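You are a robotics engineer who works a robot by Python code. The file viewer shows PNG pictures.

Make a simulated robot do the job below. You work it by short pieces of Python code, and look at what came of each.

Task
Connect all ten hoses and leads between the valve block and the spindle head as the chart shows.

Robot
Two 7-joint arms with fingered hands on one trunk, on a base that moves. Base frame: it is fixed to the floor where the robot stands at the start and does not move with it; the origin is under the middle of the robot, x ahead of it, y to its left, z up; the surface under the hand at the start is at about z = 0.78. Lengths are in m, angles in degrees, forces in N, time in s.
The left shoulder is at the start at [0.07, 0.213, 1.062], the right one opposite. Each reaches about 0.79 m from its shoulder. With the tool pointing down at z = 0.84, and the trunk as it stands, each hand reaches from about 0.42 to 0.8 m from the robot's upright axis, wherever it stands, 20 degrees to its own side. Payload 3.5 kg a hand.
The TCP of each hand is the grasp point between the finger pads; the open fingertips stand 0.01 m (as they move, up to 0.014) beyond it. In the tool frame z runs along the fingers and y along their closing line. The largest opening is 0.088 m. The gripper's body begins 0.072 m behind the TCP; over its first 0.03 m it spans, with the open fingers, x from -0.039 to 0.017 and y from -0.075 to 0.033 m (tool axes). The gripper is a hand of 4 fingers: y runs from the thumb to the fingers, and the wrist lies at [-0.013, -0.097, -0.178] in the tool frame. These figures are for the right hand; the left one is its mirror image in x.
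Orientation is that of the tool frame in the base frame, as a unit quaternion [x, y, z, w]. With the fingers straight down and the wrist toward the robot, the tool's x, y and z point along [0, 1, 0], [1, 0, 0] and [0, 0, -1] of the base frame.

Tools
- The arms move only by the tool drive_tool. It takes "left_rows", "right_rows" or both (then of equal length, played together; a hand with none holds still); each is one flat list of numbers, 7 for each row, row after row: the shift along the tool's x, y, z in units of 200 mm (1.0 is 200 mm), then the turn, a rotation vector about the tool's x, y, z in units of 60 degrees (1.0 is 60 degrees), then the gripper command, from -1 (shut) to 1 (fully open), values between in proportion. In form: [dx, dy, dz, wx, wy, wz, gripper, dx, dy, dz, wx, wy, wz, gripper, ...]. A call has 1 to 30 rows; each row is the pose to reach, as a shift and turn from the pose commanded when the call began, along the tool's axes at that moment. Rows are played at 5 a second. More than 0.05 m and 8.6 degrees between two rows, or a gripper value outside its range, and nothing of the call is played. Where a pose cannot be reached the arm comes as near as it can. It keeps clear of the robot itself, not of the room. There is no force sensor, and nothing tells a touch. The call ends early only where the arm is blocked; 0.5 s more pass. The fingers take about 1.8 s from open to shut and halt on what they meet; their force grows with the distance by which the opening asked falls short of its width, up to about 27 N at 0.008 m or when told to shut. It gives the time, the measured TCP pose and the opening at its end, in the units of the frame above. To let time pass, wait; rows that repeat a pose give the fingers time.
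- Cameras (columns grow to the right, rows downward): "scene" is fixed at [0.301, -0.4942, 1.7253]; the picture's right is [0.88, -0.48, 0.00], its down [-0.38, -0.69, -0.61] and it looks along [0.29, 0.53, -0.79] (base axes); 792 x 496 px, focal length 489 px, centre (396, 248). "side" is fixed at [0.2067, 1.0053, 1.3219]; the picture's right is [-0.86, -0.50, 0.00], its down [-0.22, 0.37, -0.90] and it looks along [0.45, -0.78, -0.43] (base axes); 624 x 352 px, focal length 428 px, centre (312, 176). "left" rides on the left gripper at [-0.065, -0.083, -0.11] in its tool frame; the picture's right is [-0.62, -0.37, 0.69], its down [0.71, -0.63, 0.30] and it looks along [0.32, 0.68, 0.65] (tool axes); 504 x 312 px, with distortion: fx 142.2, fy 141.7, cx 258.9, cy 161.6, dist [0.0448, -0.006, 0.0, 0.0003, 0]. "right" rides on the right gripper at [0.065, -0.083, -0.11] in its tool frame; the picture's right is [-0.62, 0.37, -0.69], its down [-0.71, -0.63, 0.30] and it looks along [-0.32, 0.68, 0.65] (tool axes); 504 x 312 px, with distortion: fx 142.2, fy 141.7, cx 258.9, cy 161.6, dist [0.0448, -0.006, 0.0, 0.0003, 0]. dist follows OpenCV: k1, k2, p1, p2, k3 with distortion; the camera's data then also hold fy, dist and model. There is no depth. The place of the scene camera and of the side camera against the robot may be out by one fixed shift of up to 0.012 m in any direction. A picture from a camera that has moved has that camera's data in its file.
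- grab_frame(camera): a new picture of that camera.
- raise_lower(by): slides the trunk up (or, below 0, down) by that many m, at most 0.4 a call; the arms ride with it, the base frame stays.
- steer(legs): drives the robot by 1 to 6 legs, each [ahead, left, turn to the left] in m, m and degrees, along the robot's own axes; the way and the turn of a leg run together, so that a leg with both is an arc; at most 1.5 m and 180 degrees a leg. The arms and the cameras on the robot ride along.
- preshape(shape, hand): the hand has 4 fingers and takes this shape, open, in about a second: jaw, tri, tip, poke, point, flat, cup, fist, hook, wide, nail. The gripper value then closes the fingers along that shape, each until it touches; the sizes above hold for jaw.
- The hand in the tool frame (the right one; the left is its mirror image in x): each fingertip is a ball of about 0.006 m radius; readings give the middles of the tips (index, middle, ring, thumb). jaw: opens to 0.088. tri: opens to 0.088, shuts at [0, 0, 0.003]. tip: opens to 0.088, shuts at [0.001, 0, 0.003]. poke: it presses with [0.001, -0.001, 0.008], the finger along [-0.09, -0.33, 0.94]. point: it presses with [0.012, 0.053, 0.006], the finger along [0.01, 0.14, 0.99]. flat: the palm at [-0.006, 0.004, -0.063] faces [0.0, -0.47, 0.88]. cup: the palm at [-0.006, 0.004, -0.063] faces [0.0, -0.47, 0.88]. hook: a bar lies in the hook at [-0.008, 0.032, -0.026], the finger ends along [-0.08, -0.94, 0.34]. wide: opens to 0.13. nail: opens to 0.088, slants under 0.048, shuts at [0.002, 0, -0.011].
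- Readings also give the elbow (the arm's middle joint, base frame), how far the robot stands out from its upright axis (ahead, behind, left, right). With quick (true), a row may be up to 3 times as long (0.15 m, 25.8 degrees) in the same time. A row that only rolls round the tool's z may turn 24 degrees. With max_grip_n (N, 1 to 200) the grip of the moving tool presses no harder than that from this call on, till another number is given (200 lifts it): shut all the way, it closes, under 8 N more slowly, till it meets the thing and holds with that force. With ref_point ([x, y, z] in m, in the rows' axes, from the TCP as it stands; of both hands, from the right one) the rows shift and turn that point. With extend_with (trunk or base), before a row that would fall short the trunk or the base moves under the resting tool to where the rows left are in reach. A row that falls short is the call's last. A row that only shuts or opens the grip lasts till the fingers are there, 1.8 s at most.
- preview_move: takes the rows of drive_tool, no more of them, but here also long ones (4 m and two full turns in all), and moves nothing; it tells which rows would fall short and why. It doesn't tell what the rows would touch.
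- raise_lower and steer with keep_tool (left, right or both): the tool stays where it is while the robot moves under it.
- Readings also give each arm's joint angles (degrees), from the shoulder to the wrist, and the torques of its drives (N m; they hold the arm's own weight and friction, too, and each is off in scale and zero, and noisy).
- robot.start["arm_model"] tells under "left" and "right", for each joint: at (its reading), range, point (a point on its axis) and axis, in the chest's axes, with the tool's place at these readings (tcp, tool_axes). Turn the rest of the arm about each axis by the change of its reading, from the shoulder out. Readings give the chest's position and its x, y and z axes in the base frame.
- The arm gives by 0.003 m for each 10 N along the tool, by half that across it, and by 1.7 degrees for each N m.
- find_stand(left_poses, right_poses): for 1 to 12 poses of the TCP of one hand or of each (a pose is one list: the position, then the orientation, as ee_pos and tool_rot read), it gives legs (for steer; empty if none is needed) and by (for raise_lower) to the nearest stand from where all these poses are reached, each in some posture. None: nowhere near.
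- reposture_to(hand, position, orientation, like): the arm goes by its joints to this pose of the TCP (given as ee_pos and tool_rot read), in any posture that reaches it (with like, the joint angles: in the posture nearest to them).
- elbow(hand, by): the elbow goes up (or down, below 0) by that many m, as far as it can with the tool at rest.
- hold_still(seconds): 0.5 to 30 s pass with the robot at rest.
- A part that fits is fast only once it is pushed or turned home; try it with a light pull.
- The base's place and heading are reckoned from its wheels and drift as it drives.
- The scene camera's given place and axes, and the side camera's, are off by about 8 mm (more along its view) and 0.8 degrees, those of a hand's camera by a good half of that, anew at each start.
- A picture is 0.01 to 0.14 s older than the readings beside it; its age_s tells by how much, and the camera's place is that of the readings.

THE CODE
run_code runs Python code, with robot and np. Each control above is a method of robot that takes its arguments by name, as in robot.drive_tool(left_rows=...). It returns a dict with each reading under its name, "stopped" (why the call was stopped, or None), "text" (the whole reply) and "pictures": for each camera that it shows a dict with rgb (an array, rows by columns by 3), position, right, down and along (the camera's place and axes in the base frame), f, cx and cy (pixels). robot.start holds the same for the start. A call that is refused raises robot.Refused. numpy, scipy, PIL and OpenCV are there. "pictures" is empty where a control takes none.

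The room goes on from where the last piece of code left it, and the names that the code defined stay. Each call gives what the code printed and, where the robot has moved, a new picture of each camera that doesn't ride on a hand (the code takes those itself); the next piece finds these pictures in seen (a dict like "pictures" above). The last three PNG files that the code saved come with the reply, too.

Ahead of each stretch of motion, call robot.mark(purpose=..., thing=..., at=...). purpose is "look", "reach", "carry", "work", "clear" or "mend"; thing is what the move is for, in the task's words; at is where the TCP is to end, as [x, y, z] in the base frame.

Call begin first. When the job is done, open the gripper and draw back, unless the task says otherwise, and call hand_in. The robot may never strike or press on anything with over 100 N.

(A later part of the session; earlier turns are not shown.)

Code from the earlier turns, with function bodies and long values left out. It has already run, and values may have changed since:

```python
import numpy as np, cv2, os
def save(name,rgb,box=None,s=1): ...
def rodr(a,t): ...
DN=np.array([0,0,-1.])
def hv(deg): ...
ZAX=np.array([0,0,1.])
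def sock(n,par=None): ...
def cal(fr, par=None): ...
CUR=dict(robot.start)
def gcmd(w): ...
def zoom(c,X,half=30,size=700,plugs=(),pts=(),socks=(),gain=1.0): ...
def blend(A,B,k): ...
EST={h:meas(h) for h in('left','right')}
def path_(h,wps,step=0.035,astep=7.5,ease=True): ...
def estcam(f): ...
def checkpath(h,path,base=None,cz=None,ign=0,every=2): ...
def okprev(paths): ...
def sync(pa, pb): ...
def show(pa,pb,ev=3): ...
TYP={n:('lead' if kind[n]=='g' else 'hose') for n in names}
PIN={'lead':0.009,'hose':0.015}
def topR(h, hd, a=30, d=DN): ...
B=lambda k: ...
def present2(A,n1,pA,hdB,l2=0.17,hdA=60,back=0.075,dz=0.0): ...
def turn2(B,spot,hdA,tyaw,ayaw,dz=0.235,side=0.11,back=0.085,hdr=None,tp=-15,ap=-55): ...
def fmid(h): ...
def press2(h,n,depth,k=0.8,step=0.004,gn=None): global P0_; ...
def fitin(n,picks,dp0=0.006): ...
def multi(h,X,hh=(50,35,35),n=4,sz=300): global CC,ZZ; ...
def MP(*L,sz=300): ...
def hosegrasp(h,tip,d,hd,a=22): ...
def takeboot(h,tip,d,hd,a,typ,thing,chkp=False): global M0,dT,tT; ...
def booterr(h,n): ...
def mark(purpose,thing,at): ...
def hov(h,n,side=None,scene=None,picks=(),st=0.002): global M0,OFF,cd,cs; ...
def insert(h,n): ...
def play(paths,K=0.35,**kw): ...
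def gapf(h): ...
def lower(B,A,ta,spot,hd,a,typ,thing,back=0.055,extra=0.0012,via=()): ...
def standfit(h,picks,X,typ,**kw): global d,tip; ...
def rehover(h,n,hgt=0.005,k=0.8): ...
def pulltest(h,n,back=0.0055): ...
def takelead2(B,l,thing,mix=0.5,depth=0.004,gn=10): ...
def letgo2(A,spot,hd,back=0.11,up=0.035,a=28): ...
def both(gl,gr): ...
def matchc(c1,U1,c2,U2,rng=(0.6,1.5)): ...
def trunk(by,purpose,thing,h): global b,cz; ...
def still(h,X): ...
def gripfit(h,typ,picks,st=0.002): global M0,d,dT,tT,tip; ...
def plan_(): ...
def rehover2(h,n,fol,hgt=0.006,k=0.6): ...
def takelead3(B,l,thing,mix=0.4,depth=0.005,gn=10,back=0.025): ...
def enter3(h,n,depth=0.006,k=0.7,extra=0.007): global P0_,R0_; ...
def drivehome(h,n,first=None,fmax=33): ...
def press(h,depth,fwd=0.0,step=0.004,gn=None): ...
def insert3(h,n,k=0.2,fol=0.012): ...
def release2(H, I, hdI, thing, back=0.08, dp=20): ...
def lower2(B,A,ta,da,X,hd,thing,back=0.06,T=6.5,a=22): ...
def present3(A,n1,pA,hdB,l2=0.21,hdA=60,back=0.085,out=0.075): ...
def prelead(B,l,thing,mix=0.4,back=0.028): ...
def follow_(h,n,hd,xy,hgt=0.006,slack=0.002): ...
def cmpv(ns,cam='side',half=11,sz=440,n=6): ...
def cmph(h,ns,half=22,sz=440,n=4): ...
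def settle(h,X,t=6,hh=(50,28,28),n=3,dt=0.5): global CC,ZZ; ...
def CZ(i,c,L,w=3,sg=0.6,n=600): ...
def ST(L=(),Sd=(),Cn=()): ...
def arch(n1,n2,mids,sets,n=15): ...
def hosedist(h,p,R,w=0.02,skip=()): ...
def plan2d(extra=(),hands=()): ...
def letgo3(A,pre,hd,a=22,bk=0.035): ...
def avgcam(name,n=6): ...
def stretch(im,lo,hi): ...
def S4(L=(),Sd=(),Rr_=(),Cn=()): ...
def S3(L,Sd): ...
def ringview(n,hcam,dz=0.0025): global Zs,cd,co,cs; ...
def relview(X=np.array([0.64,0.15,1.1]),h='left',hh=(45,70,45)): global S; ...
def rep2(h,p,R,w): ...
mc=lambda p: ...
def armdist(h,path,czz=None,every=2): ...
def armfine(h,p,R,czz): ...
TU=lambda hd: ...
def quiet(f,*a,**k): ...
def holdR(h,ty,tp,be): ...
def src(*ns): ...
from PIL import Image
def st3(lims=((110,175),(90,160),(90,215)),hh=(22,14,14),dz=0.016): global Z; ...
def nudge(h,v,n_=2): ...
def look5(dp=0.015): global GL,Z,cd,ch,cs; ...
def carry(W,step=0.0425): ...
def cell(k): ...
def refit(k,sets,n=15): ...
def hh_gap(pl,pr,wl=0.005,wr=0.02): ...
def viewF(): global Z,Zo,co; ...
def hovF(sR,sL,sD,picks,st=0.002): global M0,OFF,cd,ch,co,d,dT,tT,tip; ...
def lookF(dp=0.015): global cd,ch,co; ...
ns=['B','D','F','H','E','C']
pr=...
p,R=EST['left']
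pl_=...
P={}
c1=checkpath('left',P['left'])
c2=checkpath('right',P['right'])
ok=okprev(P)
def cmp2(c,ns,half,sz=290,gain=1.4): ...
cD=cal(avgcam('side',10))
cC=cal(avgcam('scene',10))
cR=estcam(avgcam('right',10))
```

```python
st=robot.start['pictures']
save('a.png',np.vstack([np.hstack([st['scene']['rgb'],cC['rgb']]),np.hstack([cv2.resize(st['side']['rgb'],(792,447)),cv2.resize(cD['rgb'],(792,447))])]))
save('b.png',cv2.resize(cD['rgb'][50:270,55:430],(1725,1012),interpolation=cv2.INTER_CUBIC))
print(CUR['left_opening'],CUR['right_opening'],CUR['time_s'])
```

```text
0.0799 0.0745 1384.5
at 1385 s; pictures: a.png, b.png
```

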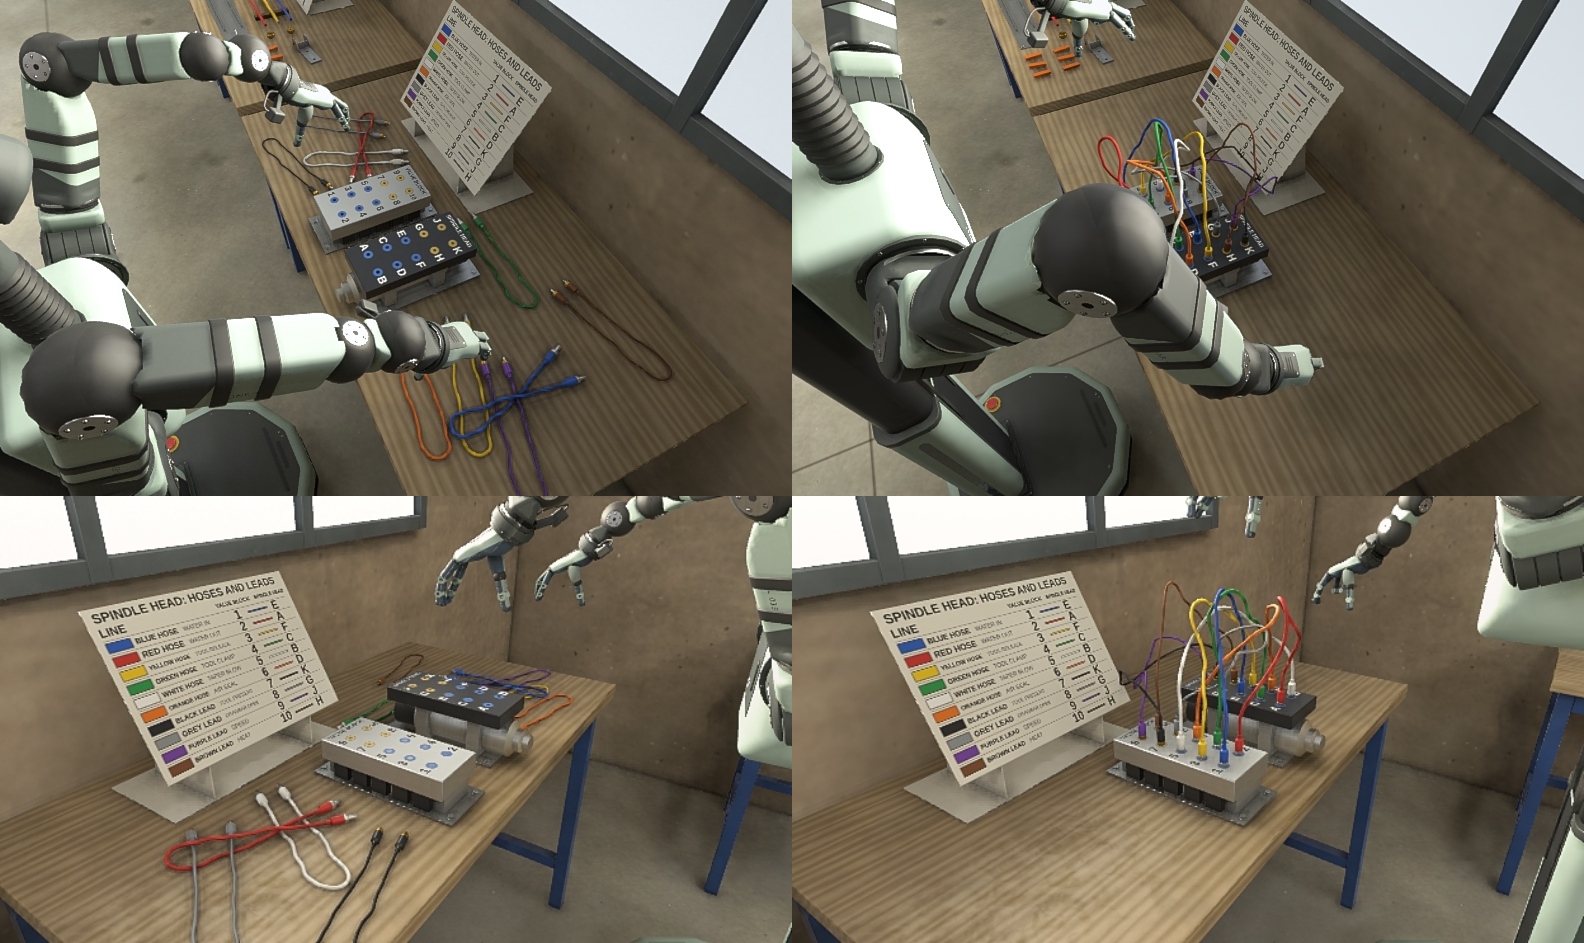

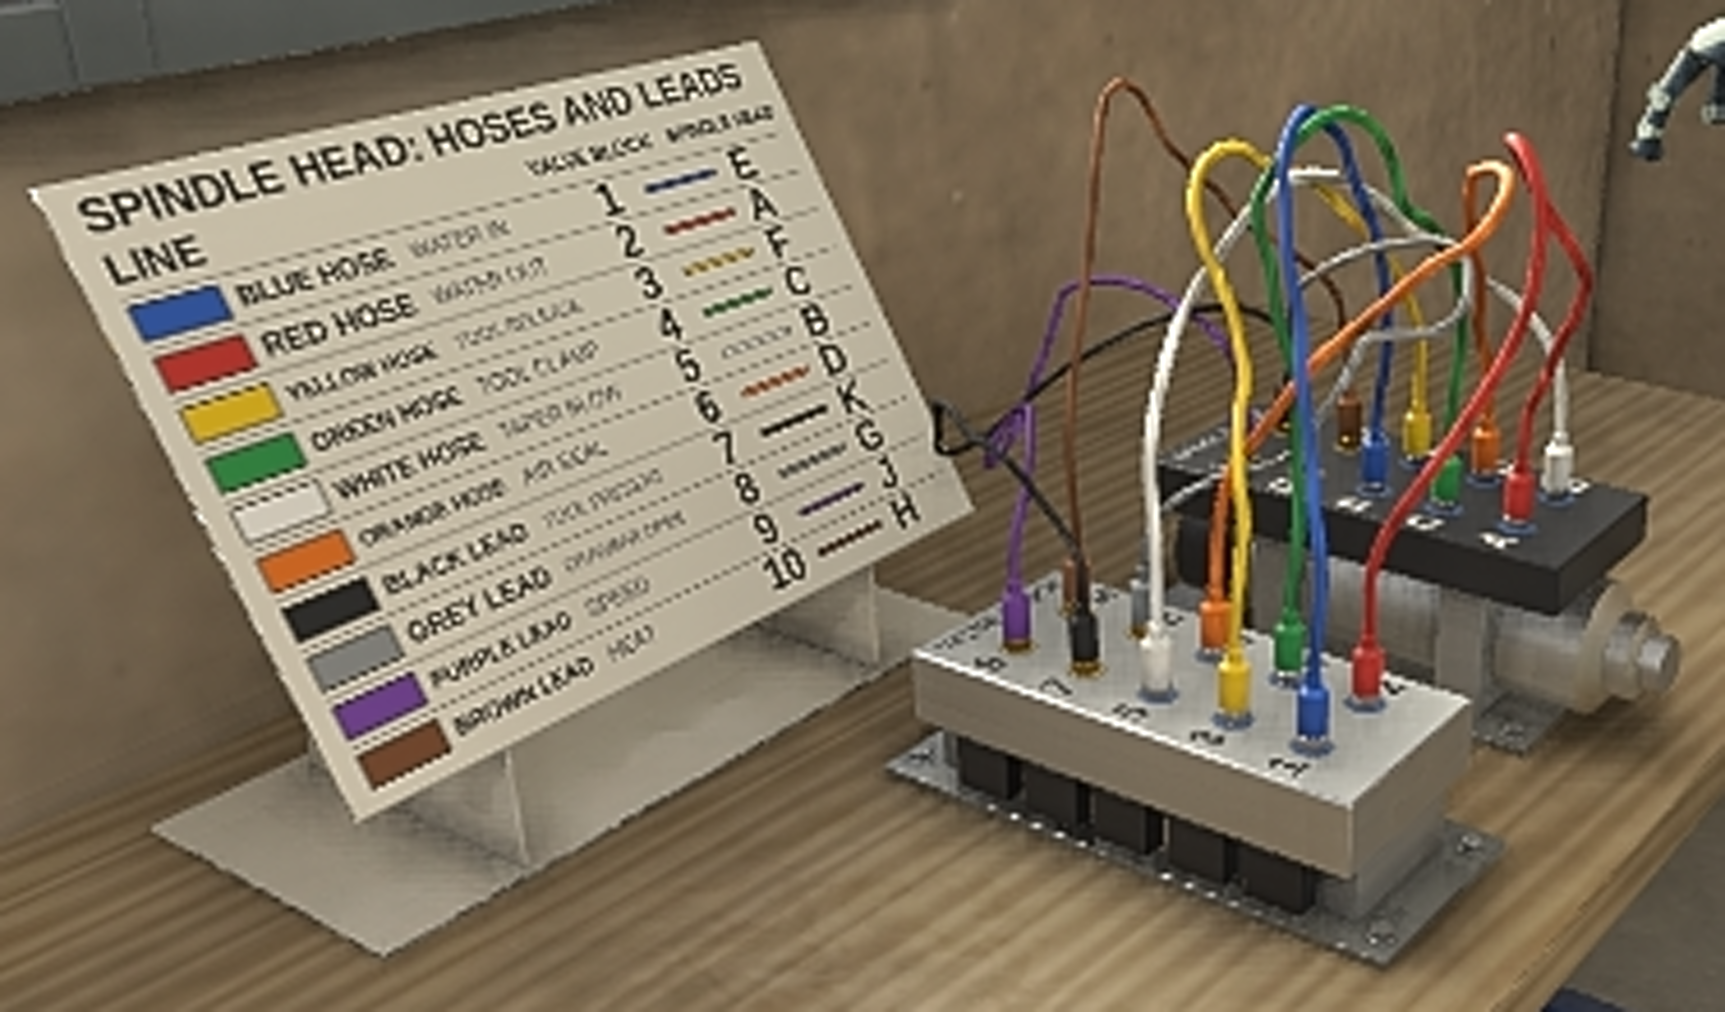

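Request:
hand_in()

```text
Handed in.
```

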